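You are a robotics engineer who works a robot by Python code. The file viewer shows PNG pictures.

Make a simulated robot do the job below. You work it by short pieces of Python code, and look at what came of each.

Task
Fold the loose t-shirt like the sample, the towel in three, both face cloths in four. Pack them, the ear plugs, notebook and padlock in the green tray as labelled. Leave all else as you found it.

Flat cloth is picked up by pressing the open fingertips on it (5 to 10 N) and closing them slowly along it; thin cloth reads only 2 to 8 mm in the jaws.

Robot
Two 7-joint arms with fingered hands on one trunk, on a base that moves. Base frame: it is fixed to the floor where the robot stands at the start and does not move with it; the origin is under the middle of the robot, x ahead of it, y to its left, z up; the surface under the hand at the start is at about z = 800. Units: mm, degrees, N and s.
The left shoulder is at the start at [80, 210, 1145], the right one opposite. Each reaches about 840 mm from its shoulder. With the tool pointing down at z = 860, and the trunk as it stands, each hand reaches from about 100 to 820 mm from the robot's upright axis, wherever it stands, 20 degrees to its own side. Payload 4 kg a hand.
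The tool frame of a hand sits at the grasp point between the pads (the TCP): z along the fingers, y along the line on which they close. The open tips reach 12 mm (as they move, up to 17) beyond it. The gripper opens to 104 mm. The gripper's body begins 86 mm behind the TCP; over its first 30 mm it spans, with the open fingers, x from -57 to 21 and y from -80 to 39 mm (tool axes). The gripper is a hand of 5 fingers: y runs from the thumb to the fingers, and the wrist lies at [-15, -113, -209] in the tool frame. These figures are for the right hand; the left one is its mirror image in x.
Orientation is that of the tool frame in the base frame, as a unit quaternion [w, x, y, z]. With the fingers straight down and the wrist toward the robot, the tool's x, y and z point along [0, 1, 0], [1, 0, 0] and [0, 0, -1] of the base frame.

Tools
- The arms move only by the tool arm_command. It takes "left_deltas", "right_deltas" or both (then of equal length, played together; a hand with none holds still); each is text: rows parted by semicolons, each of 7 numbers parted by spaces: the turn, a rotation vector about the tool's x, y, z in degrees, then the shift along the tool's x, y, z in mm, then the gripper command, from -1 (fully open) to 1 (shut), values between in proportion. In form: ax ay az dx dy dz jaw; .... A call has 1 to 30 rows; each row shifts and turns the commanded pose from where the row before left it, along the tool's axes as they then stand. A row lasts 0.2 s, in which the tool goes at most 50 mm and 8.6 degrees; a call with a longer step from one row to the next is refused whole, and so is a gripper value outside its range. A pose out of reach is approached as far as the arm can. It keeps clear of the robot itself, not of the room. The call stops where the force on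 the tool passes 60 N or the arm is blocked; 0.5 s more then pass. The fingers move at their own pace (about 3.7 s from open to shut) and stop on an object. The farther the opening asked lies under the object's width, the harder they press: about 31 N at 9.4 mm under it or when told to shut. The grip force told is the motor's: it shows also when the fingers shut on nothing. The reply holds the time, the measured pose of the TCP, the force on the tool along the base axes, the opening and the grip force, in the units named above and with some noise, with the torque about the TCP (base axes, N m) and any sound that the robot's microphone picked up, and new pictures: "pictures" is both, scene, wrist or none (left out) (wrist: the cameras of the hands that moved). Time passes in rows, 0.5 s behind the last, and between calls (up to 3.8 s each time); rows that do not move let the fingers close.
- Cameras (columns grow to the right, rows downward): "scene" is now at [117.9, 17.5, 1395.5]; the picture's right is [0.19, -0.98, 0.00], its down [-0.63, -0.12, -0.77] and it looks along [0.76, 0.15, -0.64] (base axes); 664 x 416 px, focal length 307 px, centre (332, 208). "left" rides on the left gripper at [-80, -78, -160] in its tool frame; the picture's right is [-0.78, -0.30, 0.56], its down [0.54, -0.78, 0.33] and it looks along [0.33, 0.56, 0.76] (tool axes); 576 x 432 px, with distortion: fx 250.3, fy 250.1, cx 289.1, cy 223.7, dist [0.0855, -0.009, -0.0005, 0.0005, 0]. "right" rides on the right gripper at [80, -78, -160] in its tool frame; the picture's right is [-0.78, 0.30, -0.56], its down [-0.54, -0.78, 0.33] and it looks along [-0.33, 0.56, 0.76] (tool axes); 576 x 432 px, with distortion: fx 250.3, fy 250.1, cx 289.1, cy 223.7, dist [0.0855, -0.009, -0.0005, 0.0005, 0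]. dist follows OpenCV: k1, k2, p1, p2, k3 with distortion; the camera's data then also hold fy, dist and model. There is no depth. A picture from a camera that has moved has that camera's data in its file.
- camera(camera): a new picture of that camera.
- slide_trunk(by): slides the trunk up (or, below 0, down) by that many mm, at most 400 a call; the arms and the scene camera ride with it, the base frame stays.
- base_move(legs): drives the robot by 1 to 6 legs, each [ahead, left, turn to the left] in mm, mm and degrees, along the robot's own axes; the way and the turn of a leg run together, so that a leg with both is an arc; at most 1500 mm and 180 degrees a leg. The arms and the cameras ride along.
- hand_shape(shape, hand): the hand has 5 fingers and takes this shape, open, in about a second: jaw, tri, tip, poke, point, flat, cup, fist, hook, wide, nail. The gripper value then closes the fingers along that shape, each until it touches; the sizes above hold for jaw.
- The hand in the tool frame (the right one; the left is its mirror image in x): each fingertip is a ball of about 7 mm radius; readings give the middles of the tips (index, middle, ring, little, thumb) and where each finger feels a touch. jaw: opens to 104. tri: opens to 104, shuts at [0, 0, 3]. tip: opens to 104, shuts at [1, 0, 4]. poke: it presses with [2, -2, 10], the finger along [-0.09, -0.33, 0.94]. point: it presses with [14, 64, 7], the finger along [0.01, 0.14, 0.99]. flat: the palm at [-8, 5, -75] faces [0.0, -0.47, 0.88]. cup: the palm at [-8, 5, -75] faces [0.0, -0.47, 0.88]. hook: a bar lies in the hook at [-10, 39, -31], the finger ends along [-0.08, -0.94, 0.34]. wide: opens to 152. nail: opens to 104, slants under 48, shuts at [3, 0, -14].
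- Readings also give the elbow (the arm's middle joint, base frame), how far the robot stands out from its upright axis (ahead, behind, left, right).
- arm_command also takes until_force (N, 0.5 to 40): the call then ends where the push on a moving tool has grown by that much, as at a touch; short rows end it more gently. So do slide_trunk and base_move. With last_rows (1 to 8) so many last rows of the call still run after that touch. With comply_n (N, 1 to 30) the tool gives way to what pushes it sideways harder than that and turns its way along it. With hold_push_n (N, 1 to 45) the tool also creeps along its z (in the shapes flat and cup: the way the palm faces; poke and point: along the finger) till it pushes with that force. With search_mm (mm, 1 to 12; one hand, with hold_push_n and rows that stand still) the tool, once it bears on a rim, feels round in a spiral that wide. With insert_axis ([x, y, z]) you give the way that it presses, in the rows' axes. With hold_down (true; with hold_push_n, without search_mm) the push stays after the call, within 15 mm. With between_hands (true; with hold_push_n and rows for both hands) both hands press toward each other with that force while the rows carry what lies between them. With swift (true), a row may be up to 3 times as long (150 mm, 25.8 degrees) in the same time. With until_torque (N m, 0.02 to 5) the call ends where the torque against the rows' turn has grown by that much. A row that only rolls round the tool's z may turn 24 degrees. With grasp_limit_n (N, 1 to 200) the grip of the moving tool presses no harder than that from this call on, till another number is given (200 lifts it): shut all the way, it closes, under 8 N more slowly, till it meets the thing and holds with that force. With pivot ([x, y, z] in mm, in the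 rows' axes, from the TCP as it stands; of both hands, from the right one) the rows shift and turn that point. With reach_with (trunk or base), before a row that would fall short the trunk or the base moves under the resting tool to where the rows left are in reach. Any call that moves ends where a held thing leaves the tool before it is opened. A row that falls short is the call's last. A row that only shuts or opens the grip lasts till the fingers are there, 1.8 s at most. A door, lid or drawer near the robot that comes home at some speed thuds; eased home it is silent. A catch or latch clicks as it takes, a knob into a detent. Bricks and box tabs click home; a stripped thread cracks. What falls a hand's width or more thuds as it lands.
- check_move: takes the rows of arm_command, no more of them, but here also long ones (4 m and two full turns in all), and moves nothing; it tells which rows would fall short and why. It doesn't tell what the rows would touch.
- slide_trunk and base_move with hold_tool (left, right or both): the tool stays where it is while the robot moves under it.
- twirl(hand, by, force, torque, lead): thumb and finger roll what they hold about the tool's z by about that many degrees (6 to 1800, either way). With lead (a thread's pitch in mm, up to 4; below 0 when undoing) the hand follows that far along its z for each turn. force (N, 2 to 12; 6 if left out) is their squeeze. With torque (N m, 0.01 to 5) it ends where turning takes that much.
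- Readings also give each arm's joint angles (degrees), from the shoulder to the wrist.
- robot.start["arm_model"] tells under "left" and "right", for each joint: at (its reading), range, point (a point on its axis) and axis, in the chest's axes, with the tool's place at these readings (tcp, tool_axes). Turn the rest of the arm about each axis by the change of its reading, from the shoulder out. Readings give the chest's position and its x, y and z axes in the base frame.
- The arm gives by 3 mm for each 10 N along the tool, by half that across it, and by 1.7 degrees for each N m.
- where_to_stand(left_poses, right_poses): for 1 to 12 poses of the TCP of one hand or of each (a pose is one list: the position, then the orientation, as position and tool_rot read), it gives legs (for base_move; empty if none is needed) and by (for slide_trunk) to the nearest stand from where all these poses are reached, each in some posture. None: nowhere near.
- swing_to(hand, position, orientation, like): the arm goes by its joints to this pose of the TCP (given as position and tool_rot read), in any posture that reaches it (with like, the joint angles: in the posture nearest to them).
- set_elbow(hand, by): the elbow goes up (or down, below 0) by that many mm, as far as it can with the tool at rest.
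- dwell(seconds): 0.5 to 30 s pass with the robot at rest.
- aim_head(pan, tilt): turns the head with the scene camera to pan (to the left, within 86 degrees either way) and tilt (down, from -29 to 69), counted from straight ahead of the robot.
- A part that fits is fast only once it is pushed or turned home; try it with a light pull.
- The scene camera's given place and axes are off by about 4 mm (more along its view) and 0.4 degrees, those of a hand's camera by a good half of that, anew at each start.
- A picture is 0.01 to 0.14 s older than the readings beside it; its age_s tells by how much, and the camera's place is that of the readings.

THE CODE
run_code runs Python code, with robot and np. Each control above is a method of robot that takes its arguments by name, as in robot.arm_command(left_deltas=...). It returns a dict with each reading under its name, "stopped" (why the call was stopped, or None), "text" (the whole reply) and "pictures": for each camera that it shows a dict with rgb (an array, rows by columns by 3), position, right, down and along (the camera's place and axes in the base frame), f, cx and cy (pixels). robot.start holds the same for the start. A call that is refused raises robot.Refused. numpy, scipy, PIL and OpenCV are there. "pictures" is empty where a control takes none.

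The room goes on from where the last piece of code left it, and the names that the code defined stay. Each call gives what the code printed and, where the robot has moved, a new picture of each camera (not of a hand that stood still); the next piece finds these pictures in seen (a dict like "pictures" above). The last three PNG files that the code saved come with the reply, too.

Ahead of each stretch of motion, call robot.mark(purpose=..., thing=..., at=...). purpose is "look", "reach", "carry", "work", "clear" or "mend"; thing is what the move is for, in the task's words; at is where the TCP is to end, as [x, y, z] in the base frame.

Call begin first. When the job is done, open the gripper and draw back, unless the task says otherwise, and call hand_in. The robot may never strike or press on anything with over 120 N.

Request:
begin()

```text
The code runs in /workdir/runs/start0.
clock: 0.0
left_position: [370.7, 325.5, 923.2]
left_tool_rot: [-0.001, 0.707, 0.707, -0.001]
left_ft_force: [0.0, 0.0, 0.0]
left_torque: [0.0, 0.0, 0.0]
left_grip_width: 103.6
left_grip_force: 0.2
left_shape: jaw
left_fingertips: [[-6.2, 58.5, 3.0], [10.6, 59.1, 4.5], [27.7, 60.9, 0.0], [43.8, 57.0, -19.1], [-0.4, -58.7, 1.9]]
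left_joint angles: [65.5, 25.6, -32.2, 129.8, 34.9, -112.6, -6.9]
left_elbow: [118.0, 319.0, 867.0]
right_position: [492.9, -11.5, 938.5]
right_tool_rot: [-0.001, 0.707, 0.707, -0.001]
right_ft_force: [0.0, 0.0, 0.0]
right_torque: [0.0, 0.0, 0.0]
right_grip_width: 103.7
right_grip_force: 0.1
right_shape: jaw
right_fingertips: [[5.9, 58.0, 3.4], [-11.3, 59.7, 4.4], [-28.4, 58.6, 0.2], [-42.8, 56.5, -19.3], [-0.6, -58.3, 2.4]]
right_joint angles: [16.6, 72.9, -74.4, 101.4, 38.7, -98.5, 71.3]
right_elbow: [348.0, -310.0, 1051.0]
trunk travel left (down, up): [-520.0, 320.0]
robot x, y, heading: [2.6, -0.7, -0.1]
stands out: [570.0, 270.0, 390.0, 380.0]
chest position: [2.6, 0.7, 1144.5]
chest axes: [[1.0, 0.0, -0.0023], [0.0, 1.0, -0.0006], [0.0023, 0.0006, 1.0]]
head pan, tilt: [11.2, 39.5]
at 0 s; pictures: scene, right, left
```

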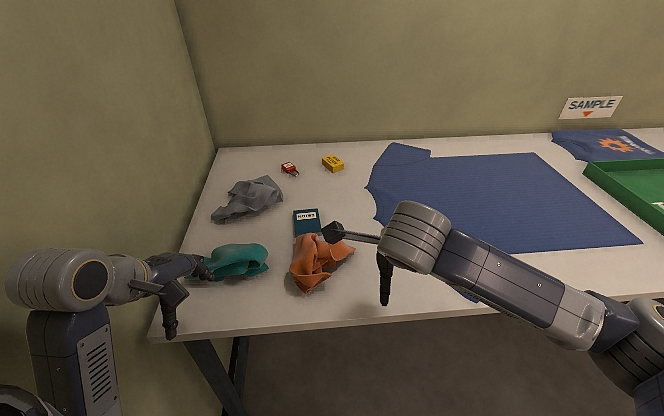

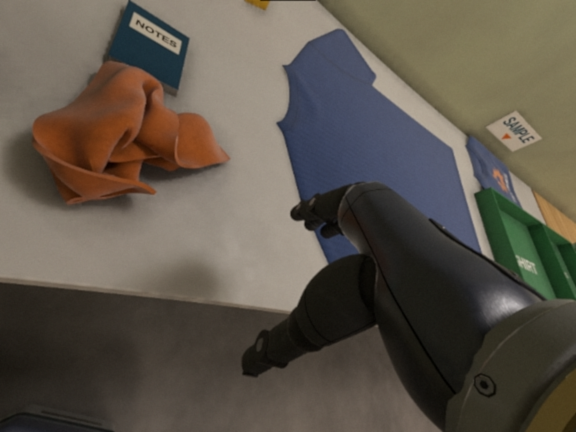

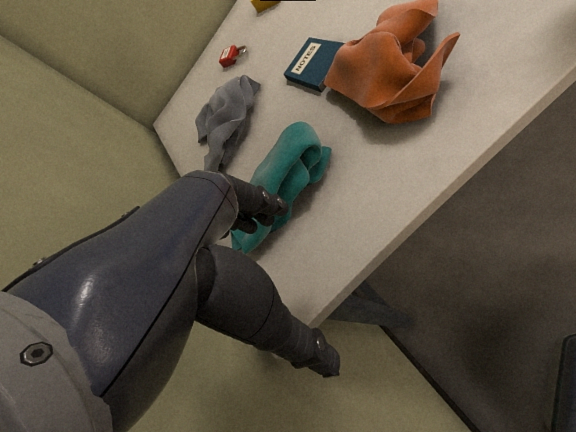

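```python
import numpy as np, cv2, pickle
from PIL import Image
print({k:(v if k not in('pictures','text','arm_model') else '...') for k,v in robot.start.items()})
print(robot.start['arm_model'])
for k,p in robot.start['pictures'].items():
    print(k,{a:b for a,b in p.items() if a!='rgb'})
P0=robot.start['pictures']
def save(p,name,s=2,crop=None):
    im=p['rgb'] if isinstance(p,dict) else p
    if crop: im=im[crop[1]:crop[3],crop[0]:crop[2]]
    im=cv2.resize(np.ascontiguousarray(im),None,fx=s,fy=s,interpolation=cv2.INTER_CUBIC)
    Image.fromarray(im).save(name)
save(P0['scene'],'s0.png',2.5)
robot.mark(purpose='look',thing='green tray and sample',at=[492.9,-11.5,938.5])
r=robot.aim_head(pan=-38,tilt=35)
print(r['text'])
P1=r['pictures']['scene']
save(P1,'s1.png',2.5)
```

```text
{'stopped': None, 'text': '...', 'clock': 0.0, 'left_position': [370.7, 325.5, 923.2], 'left_tool_rot': [-0.001, 0.707, 0.707, -0.001], 'left_ft_force': [0.0, 0.0, 0.0], 'left_torque': [0.0, 0.0, 0.0], 'left_grip_width': 103.6, 'left_grip_force': 0.2, 'left_shape': 'jaw', 'left_fingertips': [[-6.2, 58.5, 3.0], [10.6, 59.1, 4.5], [27.7, 60.9, 0.0], [43.8, 57.0, -19.1], [-0.4, -58.7, 1.9]], 'left_joint angles': [65.5, 25.6, -32.2, 129.8, 34.9, -112.6, -6.9], 'left_elbow': [118.0, 319.0, 867.0], 'right_position': [492.9, -11.5, 938.5], 'right_tool_rot': [-0.001, 0.707, 0.707, -0.001], 'right_ft_force': [0.0, 0.0, 0.0], 'right_torque': [0.0, 0.0, 0.0], 'right_grip_width': 103.7, 'right_grip_force': 0.1, 'right_shape': 'jaw', 'right_fingertips': [[5.9, 58.0, 3.4], [-11.3, 59.7, 4.4], [-28.4, 58.6, 0.2], [-42.8, 56.5, -19.3], [-0.6, -58.3, 2.4]], 'right_joint angles': [16.6, 72.9, -74.4, 101.4, 38.7, -98.5, 71.3], 'right_elbow': [348.0, -310.0, 1051.0], 'trunk travel left (down, up)': [-520.0, 320.0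], 'robot x, y, heading': [2.6, -0.7, -0.1], 'stands out': [570.0, 270.0, 390.0, 380.0], 'chest position': [2.6, 0.7, 1144.5], 'chest axes': [[1.0, 0.0, -0.0023], [0.0, 1.0, -0.0006], [0.0023, 0.0006, 1.0]], 'head pan, tilt': [11.2, 39.5], 'pictures': '...', 'arm_model': '...'}
{'left': {'at': [65.51, 25.65, -32.2, 129.8, 34.91, -112.56, -6.94], 'range': [[-107.0, 107.0], [-66.0, 124.0], [-147.0, 147.0], [2.0, 147.0], [-164.0, 164.0], [-115.0, 115.0], [-172.0, 172.0]], 'point': [[77.2, 209.3, 70.4], [77.4, 209.3, 0.4], [93.7, 244.8, -80.7], [115.8, 318.2, -277.2], [150.7, 316.7, -185.6], [252.4, 339.4, -10.2], [294.7, 339.3, -66.0]], 'axis': [[-0.0023, -0.0006, 1.0], [0.91, -0.4145, 0.0018], [-0.1815, -0.3944, 0.9008], [0.5715, -0.7878, -0.2298], [-0.4987, -0.111, -0.8596], [0.0957, -0.9928, 0.0727], [-0.6042, 0.0001, 0.7968]], 'slides': [False, False, False, False, False, False, False], 'tcp': [366.5, 324.4, -219.1], 'tool_axes': [[0.0006, 1.0, 0.0004], [1.0, -0.0006, 0.003], [0.003, 0.0004, -1.0]]}, 'right': {'at': [16.63, 72.89, -74.44, 101.43, 38.68, -98.54, 71.35], 'range': [[-107.0, 107.0], [-66.0, 124.0], [-147.0, 147.0], [2.0, 147.0], [-164.0, 164.0], [-115.0, 115.0], [-172.0, 172.0]], 'point': [[77.2, -210.7, 70.1], [77.4, -210.7, 0.1], [159.9, -235.3, -26.2], [345.3, -310.7, -92.7], [341.5, -219.0, -58.2], [374.6, -27.9, 5.2], [416.9, -27.8, -50.6]], 'axis': [[0.0023, 0.0006, -1.0], [-0.2861, -0.9582, -0.0012], [0.9165, -0.2733, -0.2922], [0.1927, -0.3387, 0.921], [0.1621, 0.9366, 0.3106], [0.7553, -0.3203, 0.5718], [0.6039, 0.0012, -0.797]], 'slides': [False, False, False, False, False, False, False], 'tcp': [488.6, -12.6, -203.7], 'tool_axes': [[-0.0003, 1.0, 0.0013], [1.0, 0.0003, 0.0026], [0.0026, 0.0013, -1.0]]}}
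scene {'position': array([ 117.9,   17.5, 1395.5]), 'right': array([ 1.939e-01, -9.810e-01,  2.000e-04]), 'down': array([-0.6255, -0.1237, -0.7703]), 'along': array([ 0.7557,  0.1493, -0.6377]), 'f': 306.6, 'cx': 332.0, 'cy': 208.0, 'age_s': 0.098}
right {'position': array([ 415.3,   69.6, 1098.2]), 'right': array([ 0.2984, -0.7756,  0.5563]), 'down': array([-0.7768, -0.536 , -0.3305]), 'along': array([ 0.5545, -0.3334, -0.7624]), 'f': 250.3, 'cx': 289.1, 'cy': 223.7, 'fy': 250.1, 'dist': array([ 0.0855, -0.009 , -0.0005,  0.0005,  0.    ]), 'model': 'radial', 'age_s': 0.09}
left {'position': array([ 293.1,  245. , 1083.1]), 'right': array([-0.2968, -0.7767, -0.5554]), 'down': array([-0.7778,  0.5341, -0.3313]), 'along': array([ 0.5541,  0.3337, -0.7627]), 'f': 250.3, 'cx': 289.1, 'cy': 223.7, 'fy': 250.1, 'dist': array([ 0.0855, -0.009 , -0.0005,  0.0005,  0.    ]), 'model': 'radial', 'age_s': 0.097}
clock: 1.6
left_position: [370.7, 325.8, 923.6]
left_tool_rot: [0.0, 0.707, 0.707, -0.001]
left_ft_force: [0.1, 0.0, -0.2]
left_torque: [0.04, -0.04, 0.0]
left_grip_width: 103.6
left_grip_force: 0.1
left_shape: jaw
left_fingertips: [[-6.2, 58.5, 3.0], [10.6, 59.1, 4.5], [27.7, 60.9, 0.0], [43.8, 57.0, -19.1], [-0.4, -58.7, 1.9]]
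left_joint angles: [65.5, 25.8, -32.1, 129.7, 35.0, -112.7, -6.9]
left_elbow: [118.0, 319.0, 867.0]
right_position: [492.8, -11.5, 938.6]
right_tool_rot: [-0.001, 0.707, 0.707, -0.001]
right_ft_force: [1.4, 2.5, -1.8]
right_torque: [-0.32, 0.02, -0.14]
right_grip_width: 103.7
right_grip_force: 0.1
right_shape: jaw
right_fingertips: [[5.9, 58.0, 3.4], [-11.3, 59.7, 4.4], [-28.4, 58.6, 0.2], [-42.8, 56.5, -19.3], [-0.6, -58.3, 2.4]]
right_joint angles: [16.6, 72.9, -74.4, 101.4, 38.7, -98.6, 71.3]
right_elbow: [348.0, -310.0, 1051.0]
trunk travel left (down, up): [-520.0, 320.0]
robot x, y, heading: [2.6, -0.7, -0.1]
stands out: [570.0, 270.0, 390.0, 380.0]
chest position: [2.6, 0.7, 1144.5]
chest axes: [[1.0, 0.0, -0.0023], [0.0, 1.0, -0.0006], [0.0023, 0.0006, 1.0]]
head pan, tilt: [-38.1, 35.0]
at 2 s; pictures: scene, s0.png, s1.png
```

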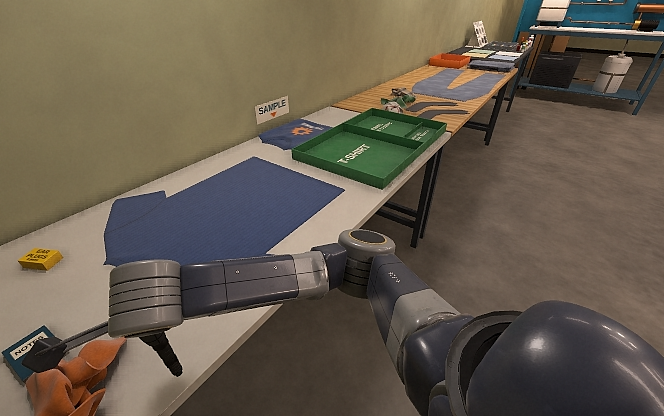

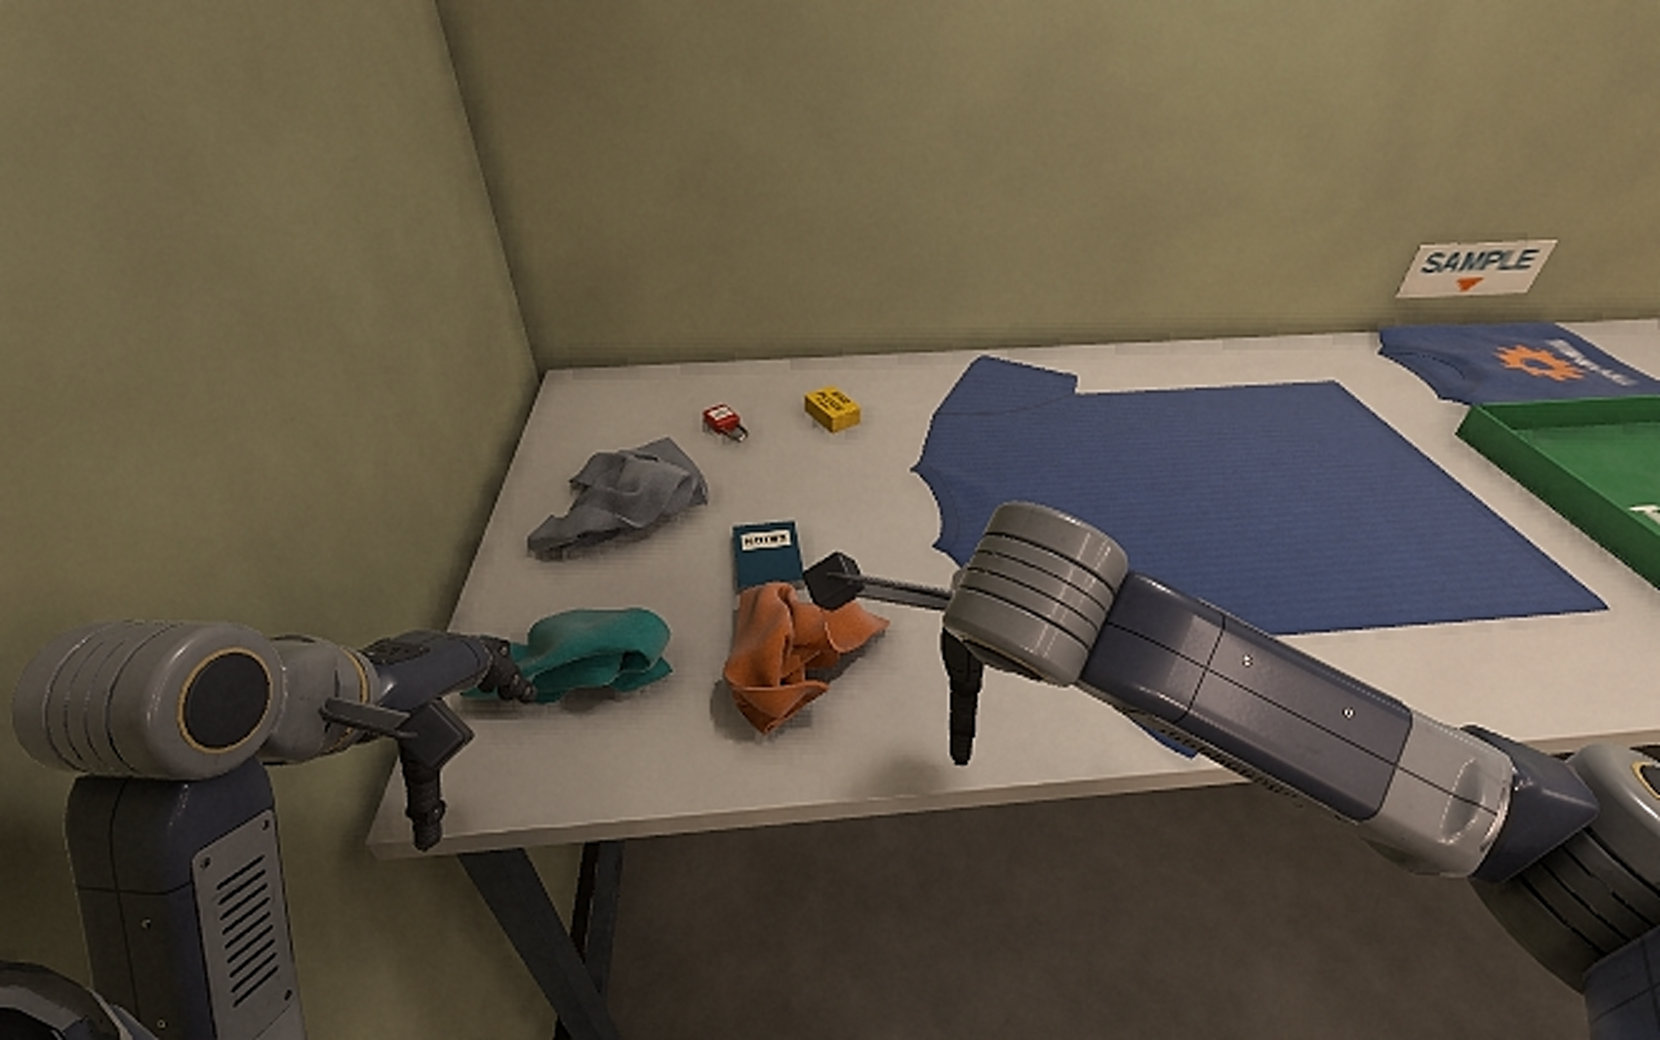

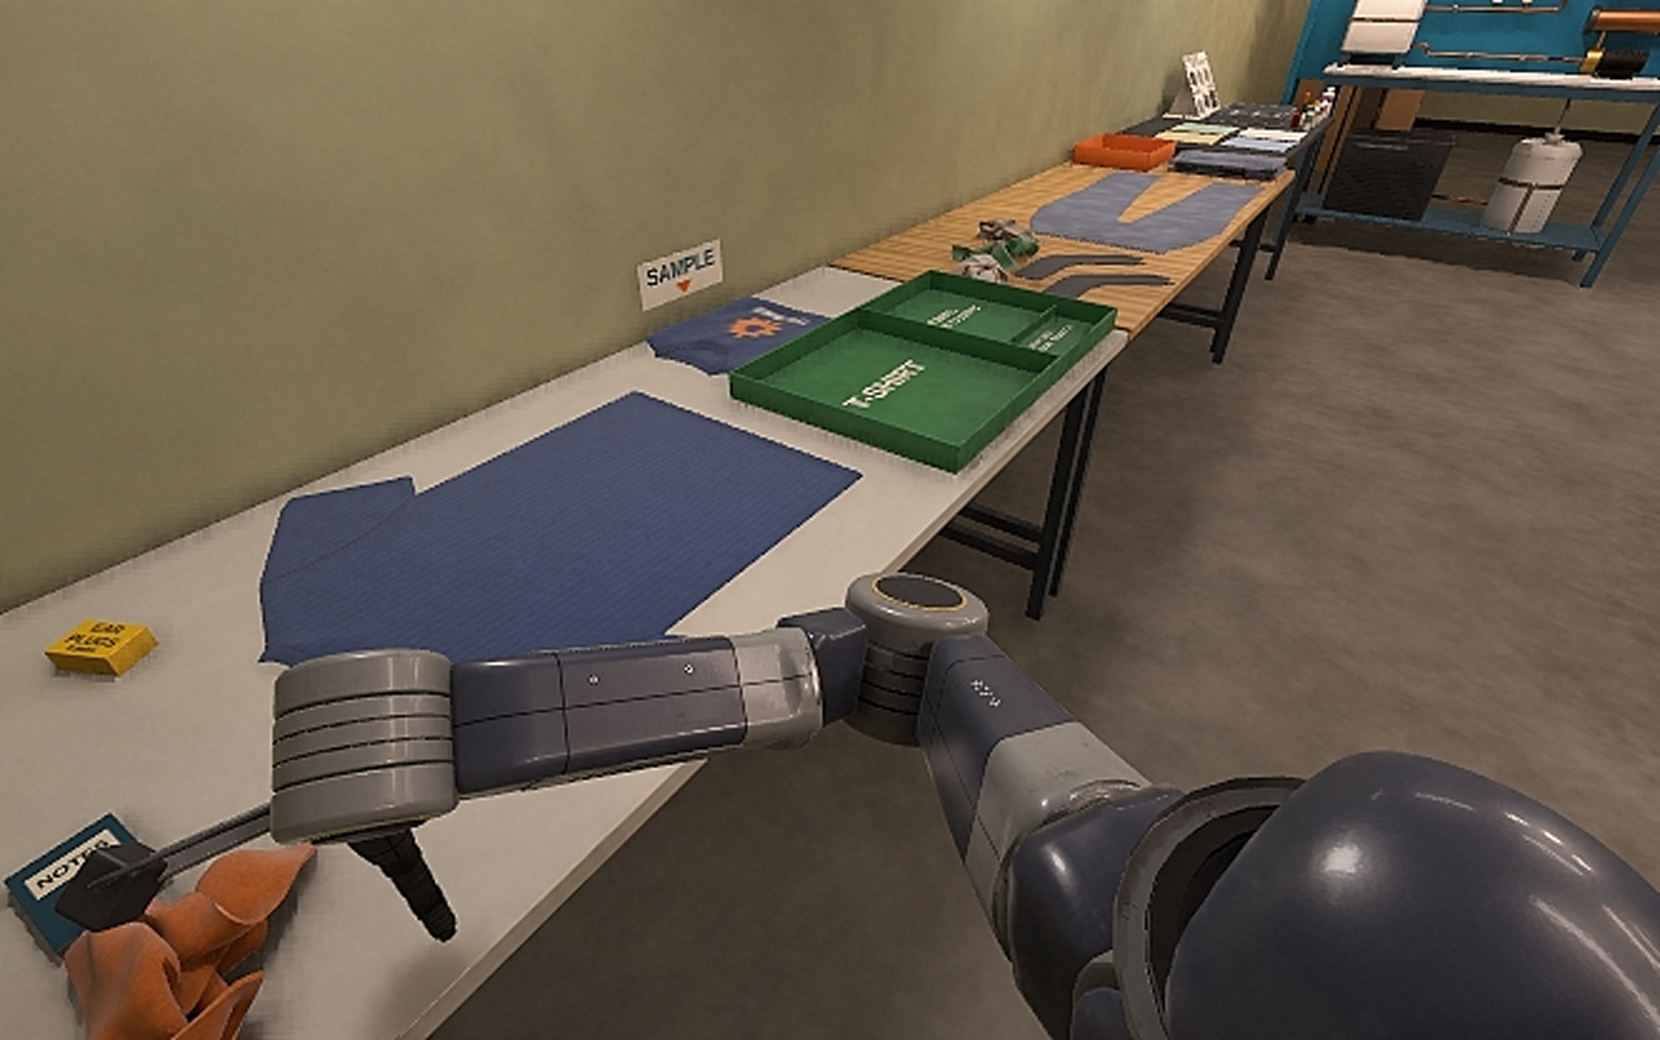

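```python
def proj(p,X):
    X=np.asarray(X,float); d=X-p['position']
    x=d@p['right']; y=d@p['down']; z=d@p['along']
    z=np.where(z<1,np.nan,z)
    a=x/z;b=y/z
    if 'dist' in p and p['dist'] is not None:
        k1,k2,p1,p2,k3=p['dist']; r2=a*a+b*b
        r2=np.where(r2>3.0,np.nan,r2)
        f=1+k1*r2+k2*r2**2+k3*r2**3
        a,b=a*f+2*p1*a*b+p2*(r2+2*a*a), b*f+p1*(r2+2*b*b)+2*p2*a*b
    return np.stack([p['cx']+p['f']*a,p['cy']+p.get('fy',p['f'])*b],-1)
def ray(p,u,v):
    a=(u-p['cx'])/p['f']; b=(v-p['cy'])/p.get('fy',p['f'])
    if 'dist' in p and p['dist'] is not None:
        K=np.array([[p['f'],0,p['cx']],[0,p['fy'],p['cy']],[0,0,1]])
        a,b=cv2.undistortPoints(np.array([[[u,v]]],float),K,np.array(p['dist'])).ravel()
    d=a*p['right']+b*p['down']+p['along']
    return d/np.linalg.norm(d)
def bp(p,u,v,z=800):
    d=ray(p,u,v); t=(z-p['position'][2])/d[2]
    return p['position']+t*d
def tri(obs):
    A=np.zeros((3,3));b=np.zeros(3)
    for p,u,v in obs:
        d=ray(p,u,v);M=np.eye(3)-np.outer(d,d);A+=M;b+=M@p['position']
    X=np.linalg.solve(A,b)
    res=[np.linalg.norm((np.eye(3)-np.outer(ray(p,u,v),ray(p,u,v)))@(X-p['position'])) for p,u,v in obs]
    return X.round(1),np.round(res,1)
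def ortho(p,xr,yr,z=800,s=1.0,name=None,grid=50,pts=None):
    # picture: up = +x, left = +y
    H=int((xr[1]-xr[0])*s);W=int((yr[1]-yr[0])*s)
    xs=xr[1]-(np.arange(H)+.5)/s; ys=yr[1]-(np.arange(W)+.5)/s
    X=np.stack(np.broadcast_arrays(xs[:,None],ys[None,:],z),-1)
    uv=np.nan_to_num(proj(p,X),nan=-10).astype(np.float32)
    im=cv2.remap(p['rgb'],uv[...,0],uv[...,1],cv2.INTER_CUBIC)
    raw=im.copy()
    if grid:
        ov=im.copy()
        for x in range(int(np.ceil(xr[0]/grid)*grid),int(xr[1]),grid):
            r=int((xr[1]-x)*s); cv2.line(ov,(0,r),(W,r),(255,255,0),1)
        for y in range(int(np.ceil(yr[0]/grid)*grid),int(yr[1]),grid):
            c=int((yr[1]-y)*s); cv2.line(ov,(c,0),(c,H),(255,255,0),1)
        im=cv2.addWeighted(ov,.25,im,.75,0)
        for x in range(int(np.ceil(xr[0]/grid)*grid),int(xr[1]),grid):
            r=int((xr[1]-x)*s); cv2.putText(im,str(x),(2,r-2),0,.42,(255,255,255),1,cv2.LINE_AA)
        for y in range(int(np.ceil(yr[0]/grid)*grid),int(yr[1]),grid):
            c=int((yr[1]-y)*s); cv2.putText(im,str(y),(c+2,12),0,.42,(255,255,255),1,cv2.LINE_AA)
    if pts is not None:
        for q in pts: cv2.circle(im,(int((yr[1]-q[1])*s),int((xr[1]-q[0])*s)),4,(255,0,0),1,cv2.LINE_AA)
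    if name: Image.fromarray(im).save(name)
    return raw
ortho(P0['scene'],(350,1300),(-900,700),s=1,name='o0.png',grid=100)
ortho(P1,(350,1300),(-1600,200),s=1,name='o1.png',grid=100)
save(P1,'s1c.png',6,crop=(240,80,470,200))
```

```text
at 2 s; pictures: o0.png, o1.png, s1c.png
```

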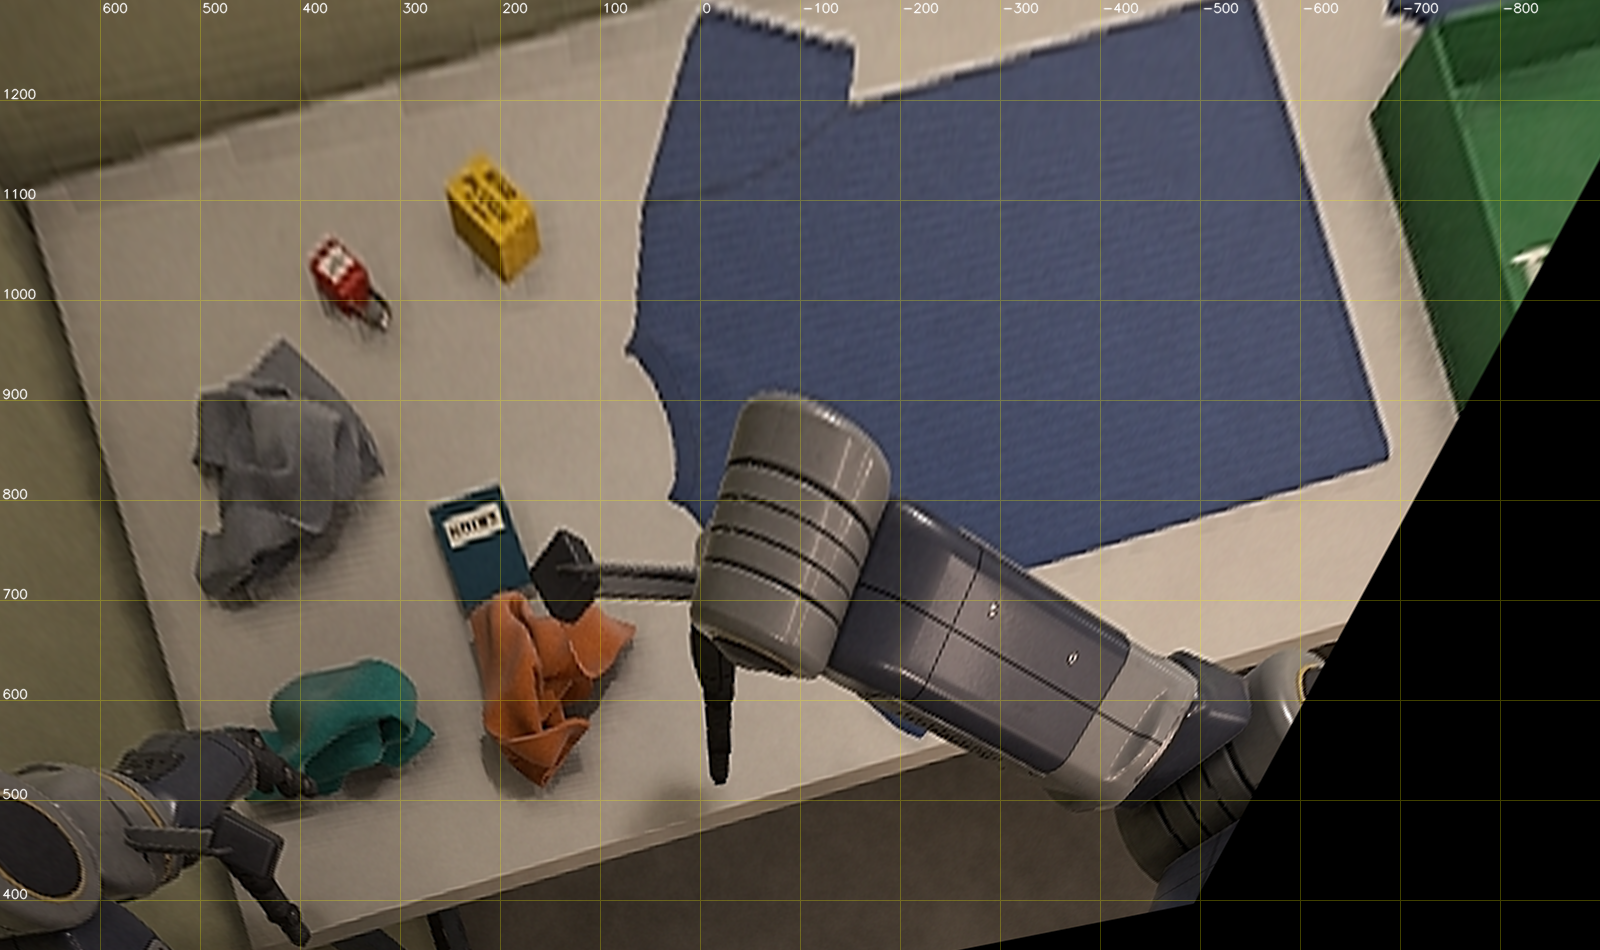

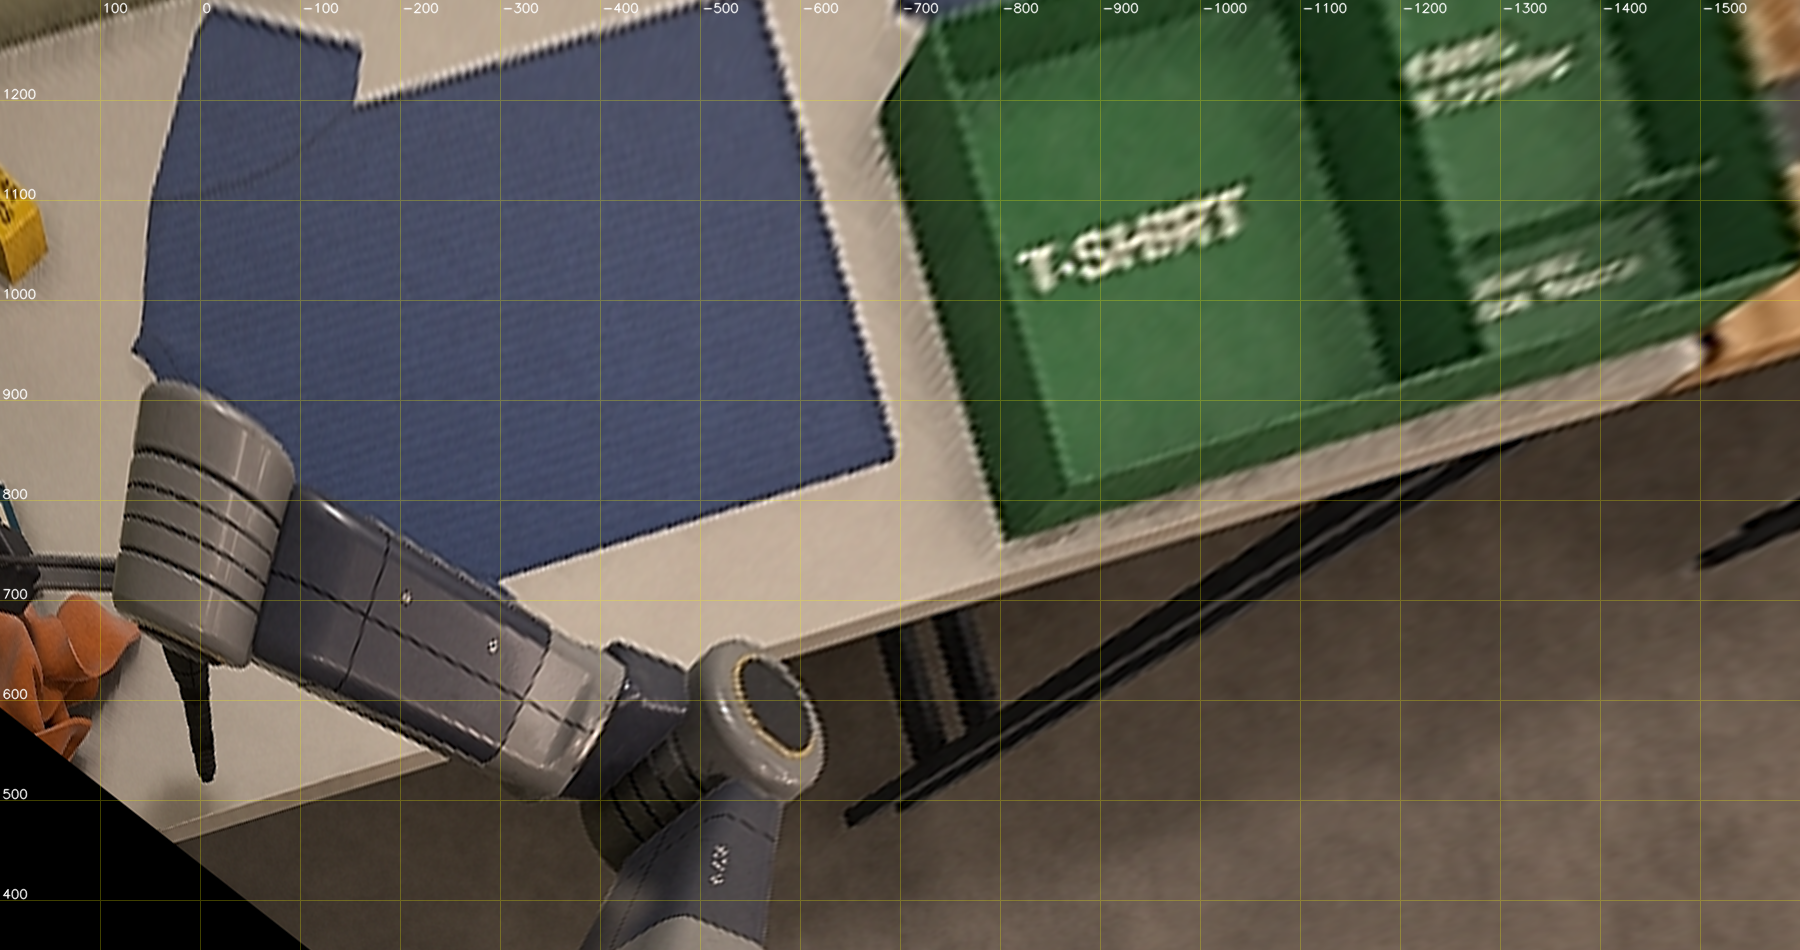

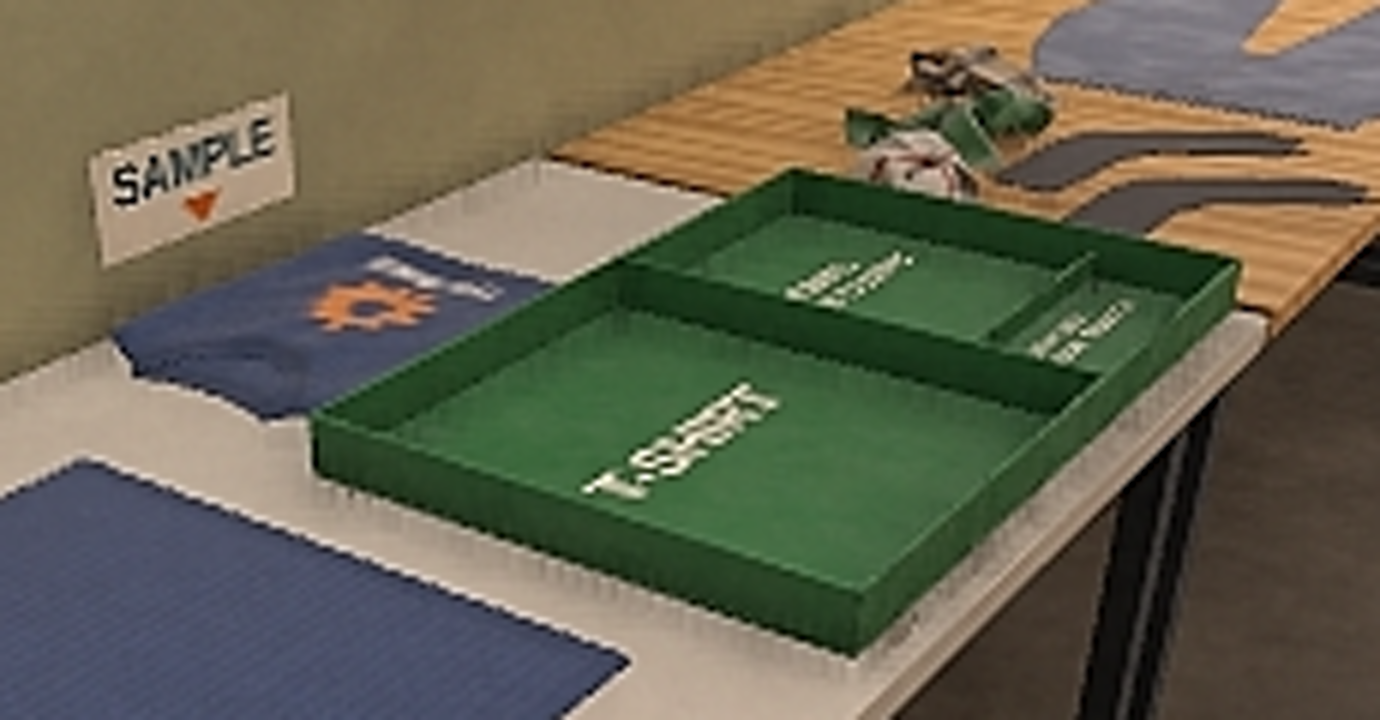

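```python
S0=P0['scene'];L0=P0['left'];R0=P0['right']
save(L0,'l0.png',3);save(R0,'r0.png',3)
# table edges
def f(p,u,v,s=2.5,z=800): return bp(p,(u+.5)/s-.5,(v+.5)/s-.5,z).round(1)
pts=[f(S0,370,845),f(S0,700,812),f(S0,1200,763),f(S0,1620,737)]
print(pts)
pts1=[f(P1,400,1035),f(P1,700,752),f(P1,900,550),f(P1,1122,333)]
print(pts1)
for q in (pts,pts1):
    q=np.array(q);k=np.polyfit(q[:,1],q[:,0],1);print(k,np.degrees(np.arctan(-k[0])))
print('back',f(S0,548,371),f(S0,1000,349),f(S0,1650,320),f(P1,825,266))
```

```text
[array([349.3, 441.8, 800. ]), array([428.3, 190.1, 800. ]), array([ 558.2, -227.4,  800. ]), array([ 660.5, -606.5,  800. ])]
[array([470.2,  39.1, 800. ]), array([ 551.2, -247.8,  800. ]), array([ 669.8, -613.5,  800. ]), array([  940.4, -1488.6,   800. ])]
[-2.98081767e-01  4.84021871e+02] 16.598359303539215
[-3.09573568e-01  4.79059350e+02] 17.2011428693805
back [1103.4  671.7  800. ] [1319.9  -33.2  800. ] [ 1657.8 -1167.1   800. ] [ 1688.8 -1278.9   800. ]
at 2 s; pictures: l0.png, r0.png
```

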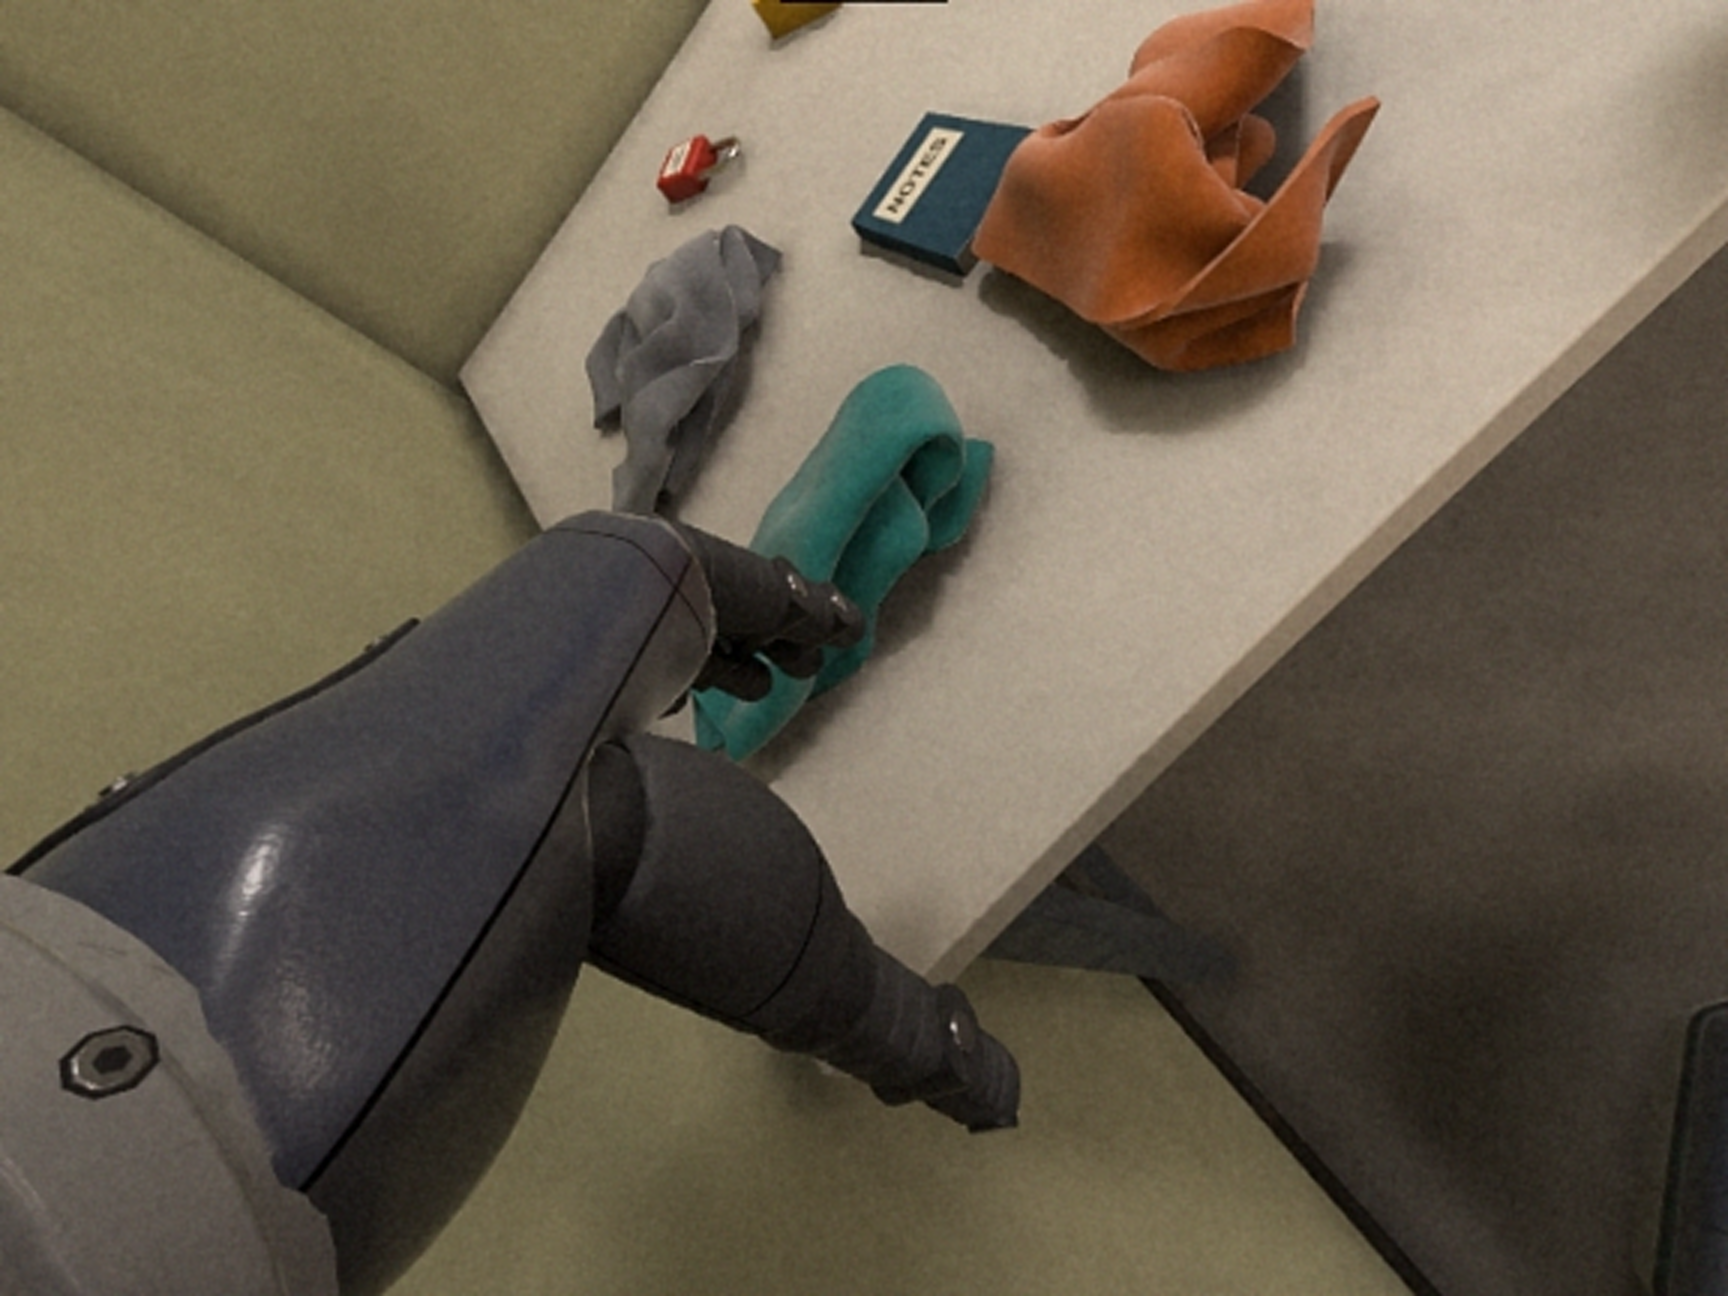

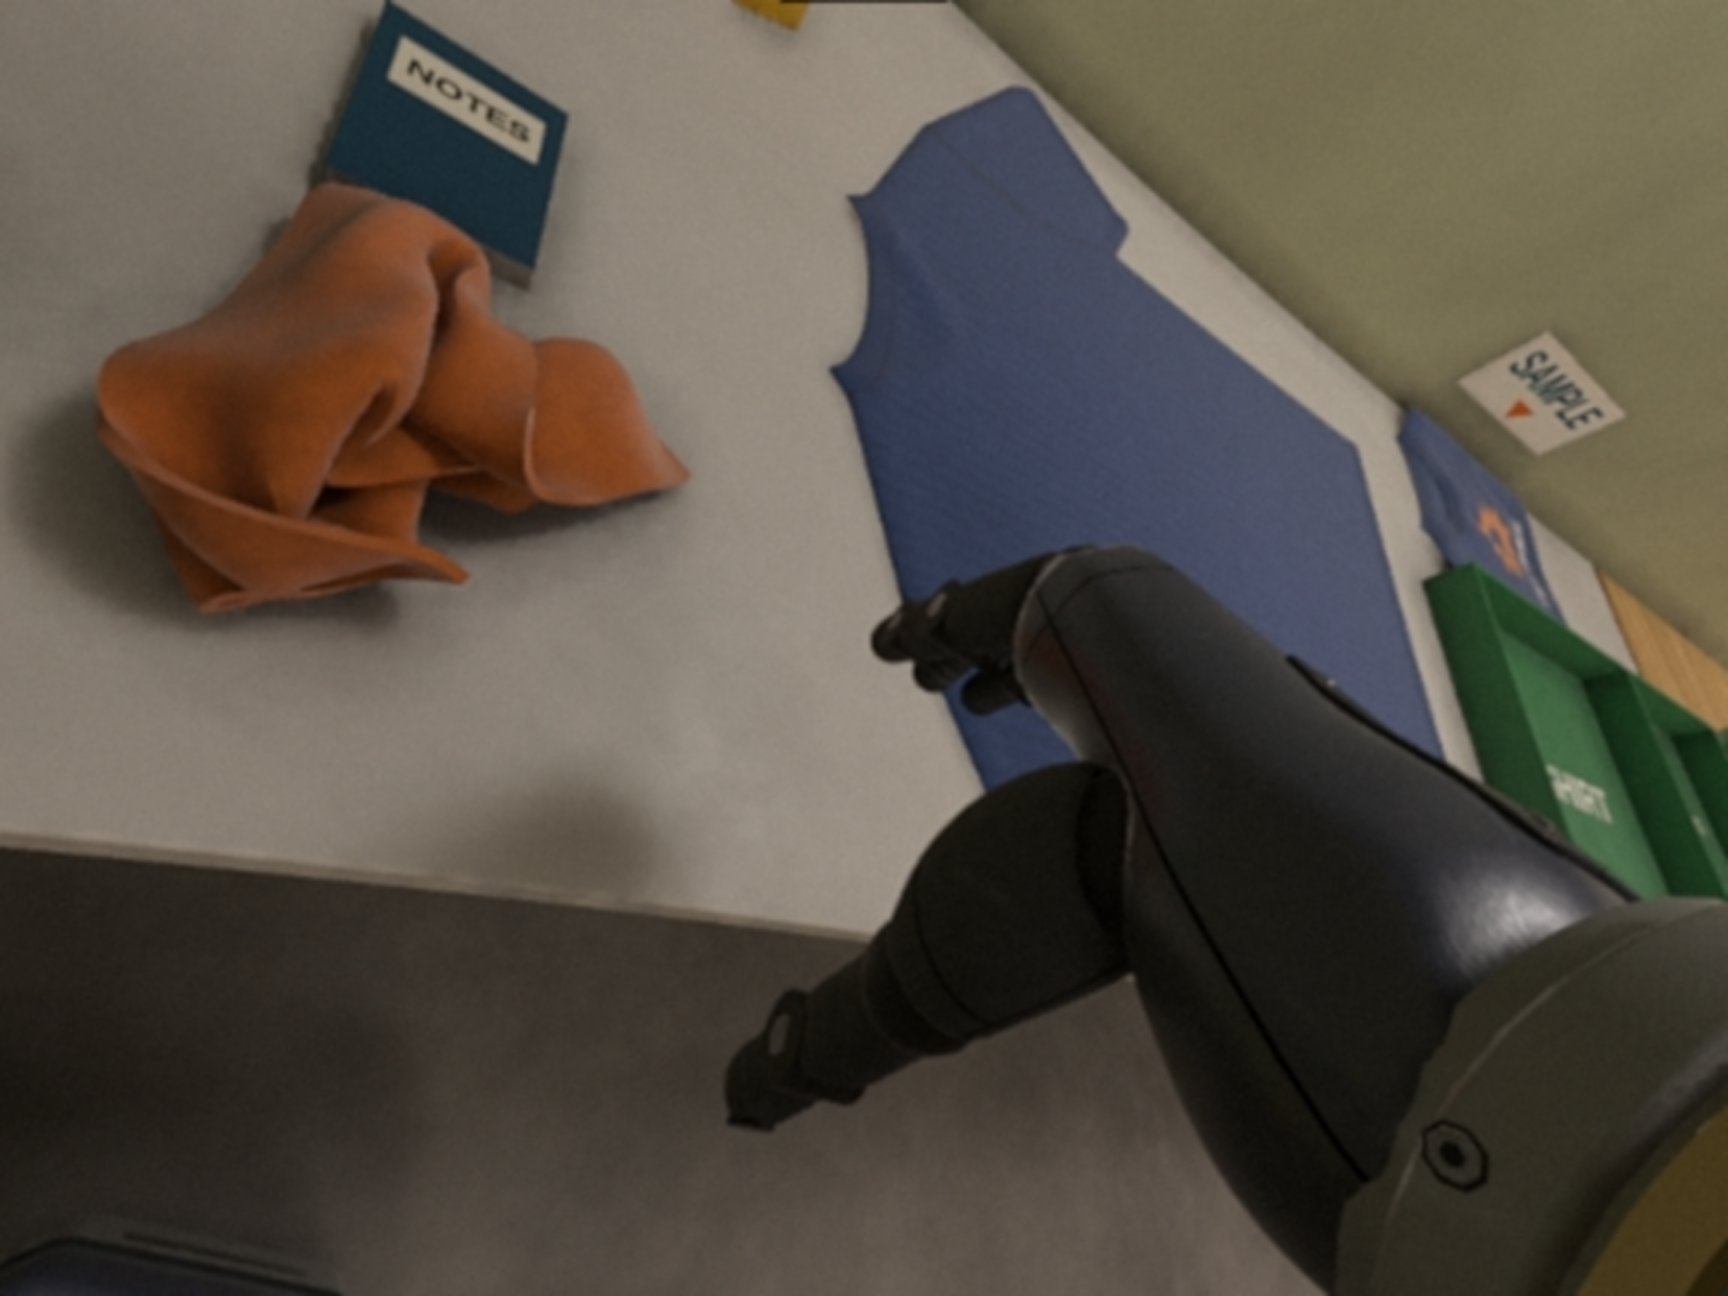

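```python
from scipy.spatial.transform import Rotation as Rot, Slerp
TH=17.0
RT=Rot.from_euler('z',TH,degrees=True).as_matrix()
def T2B(x): return RT@np.asarray(x,float)
def B2T(x): return RT.T@np.asarray(x,float)
def camT(p):
    q=dict(p)
    for k in('position','right','down','along'): q[k]=B2T(p[k])
    return q
s0,l0,r0,s1=map(camT,(S0,L0,R0,P1))
def px(u,v,s,crop=(0,0)): return ((u+.5)/s-.5+crop[0],(v+.5)/s-.5+crop[1])
print('neck far',tri([(s0,*px(910,468,2.5)),(r0,*px(848,196,3))]))
print('neck near',tri([(s0,*px(932,546,2.5)),(r0,*px(832,370,3))]))
print('armpit',tri([(s0,*px(1076,394,2.5)),(r0,*px(1116,255,3)),(s1,*px(415,494,2.5))]))
print('table corner',tri([(s0,*px(548,371,2.5)),(l0,*px(460,378,3))]))
print('nb far-left',tri([(s0,*px(733,526,2.5)),(l0,*px(852,222,3)),(r0,*px(388,2,3))]))
print('nb far-right',tri([(s0,*px(795,521,2.5)),(l0,*px(930,113,3)),(r0,*px(568,114,3))]))
print('orange tip',tri([(s0,*px(828,684,2.5)),(l0,*px(1378,100,3)),(r0,*px(467,578,3))]))
ortho(s0,(400,1320),(-1100,400),s=1.15,name='o0.png',grid=100)
ortho(s1,(400,1320),(-1900,-200),s=1,name='o1.png',grid=100)
```

```text
neck far (array([ 954.3, -210.6,  784.6]), array([1.2, 1.2]))
neck near (array([ 778.1, -205. ,  797.2]), array([0.2, 0.2]))
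armpit (array([1120.2, -503.3,  788.6]), array([2.5, 4.3, 2.3]))
table corner (array([1242.5,  321.4,  806.6]), array([4.7, 4.7]))
nb far-left (array([805.6,  27.7, 823.3]), array([2.1, 1.8, 3. ]))
nb far-right (array([808.1, -43.4, 823.8]), array([2.8, 1.4, 2.6]))
orange tip (array([543.1, -58.3, 852.2]), array([2.2, 1.2, 1.1]))
at 2 s; pictures: o0.png, o1.png
```

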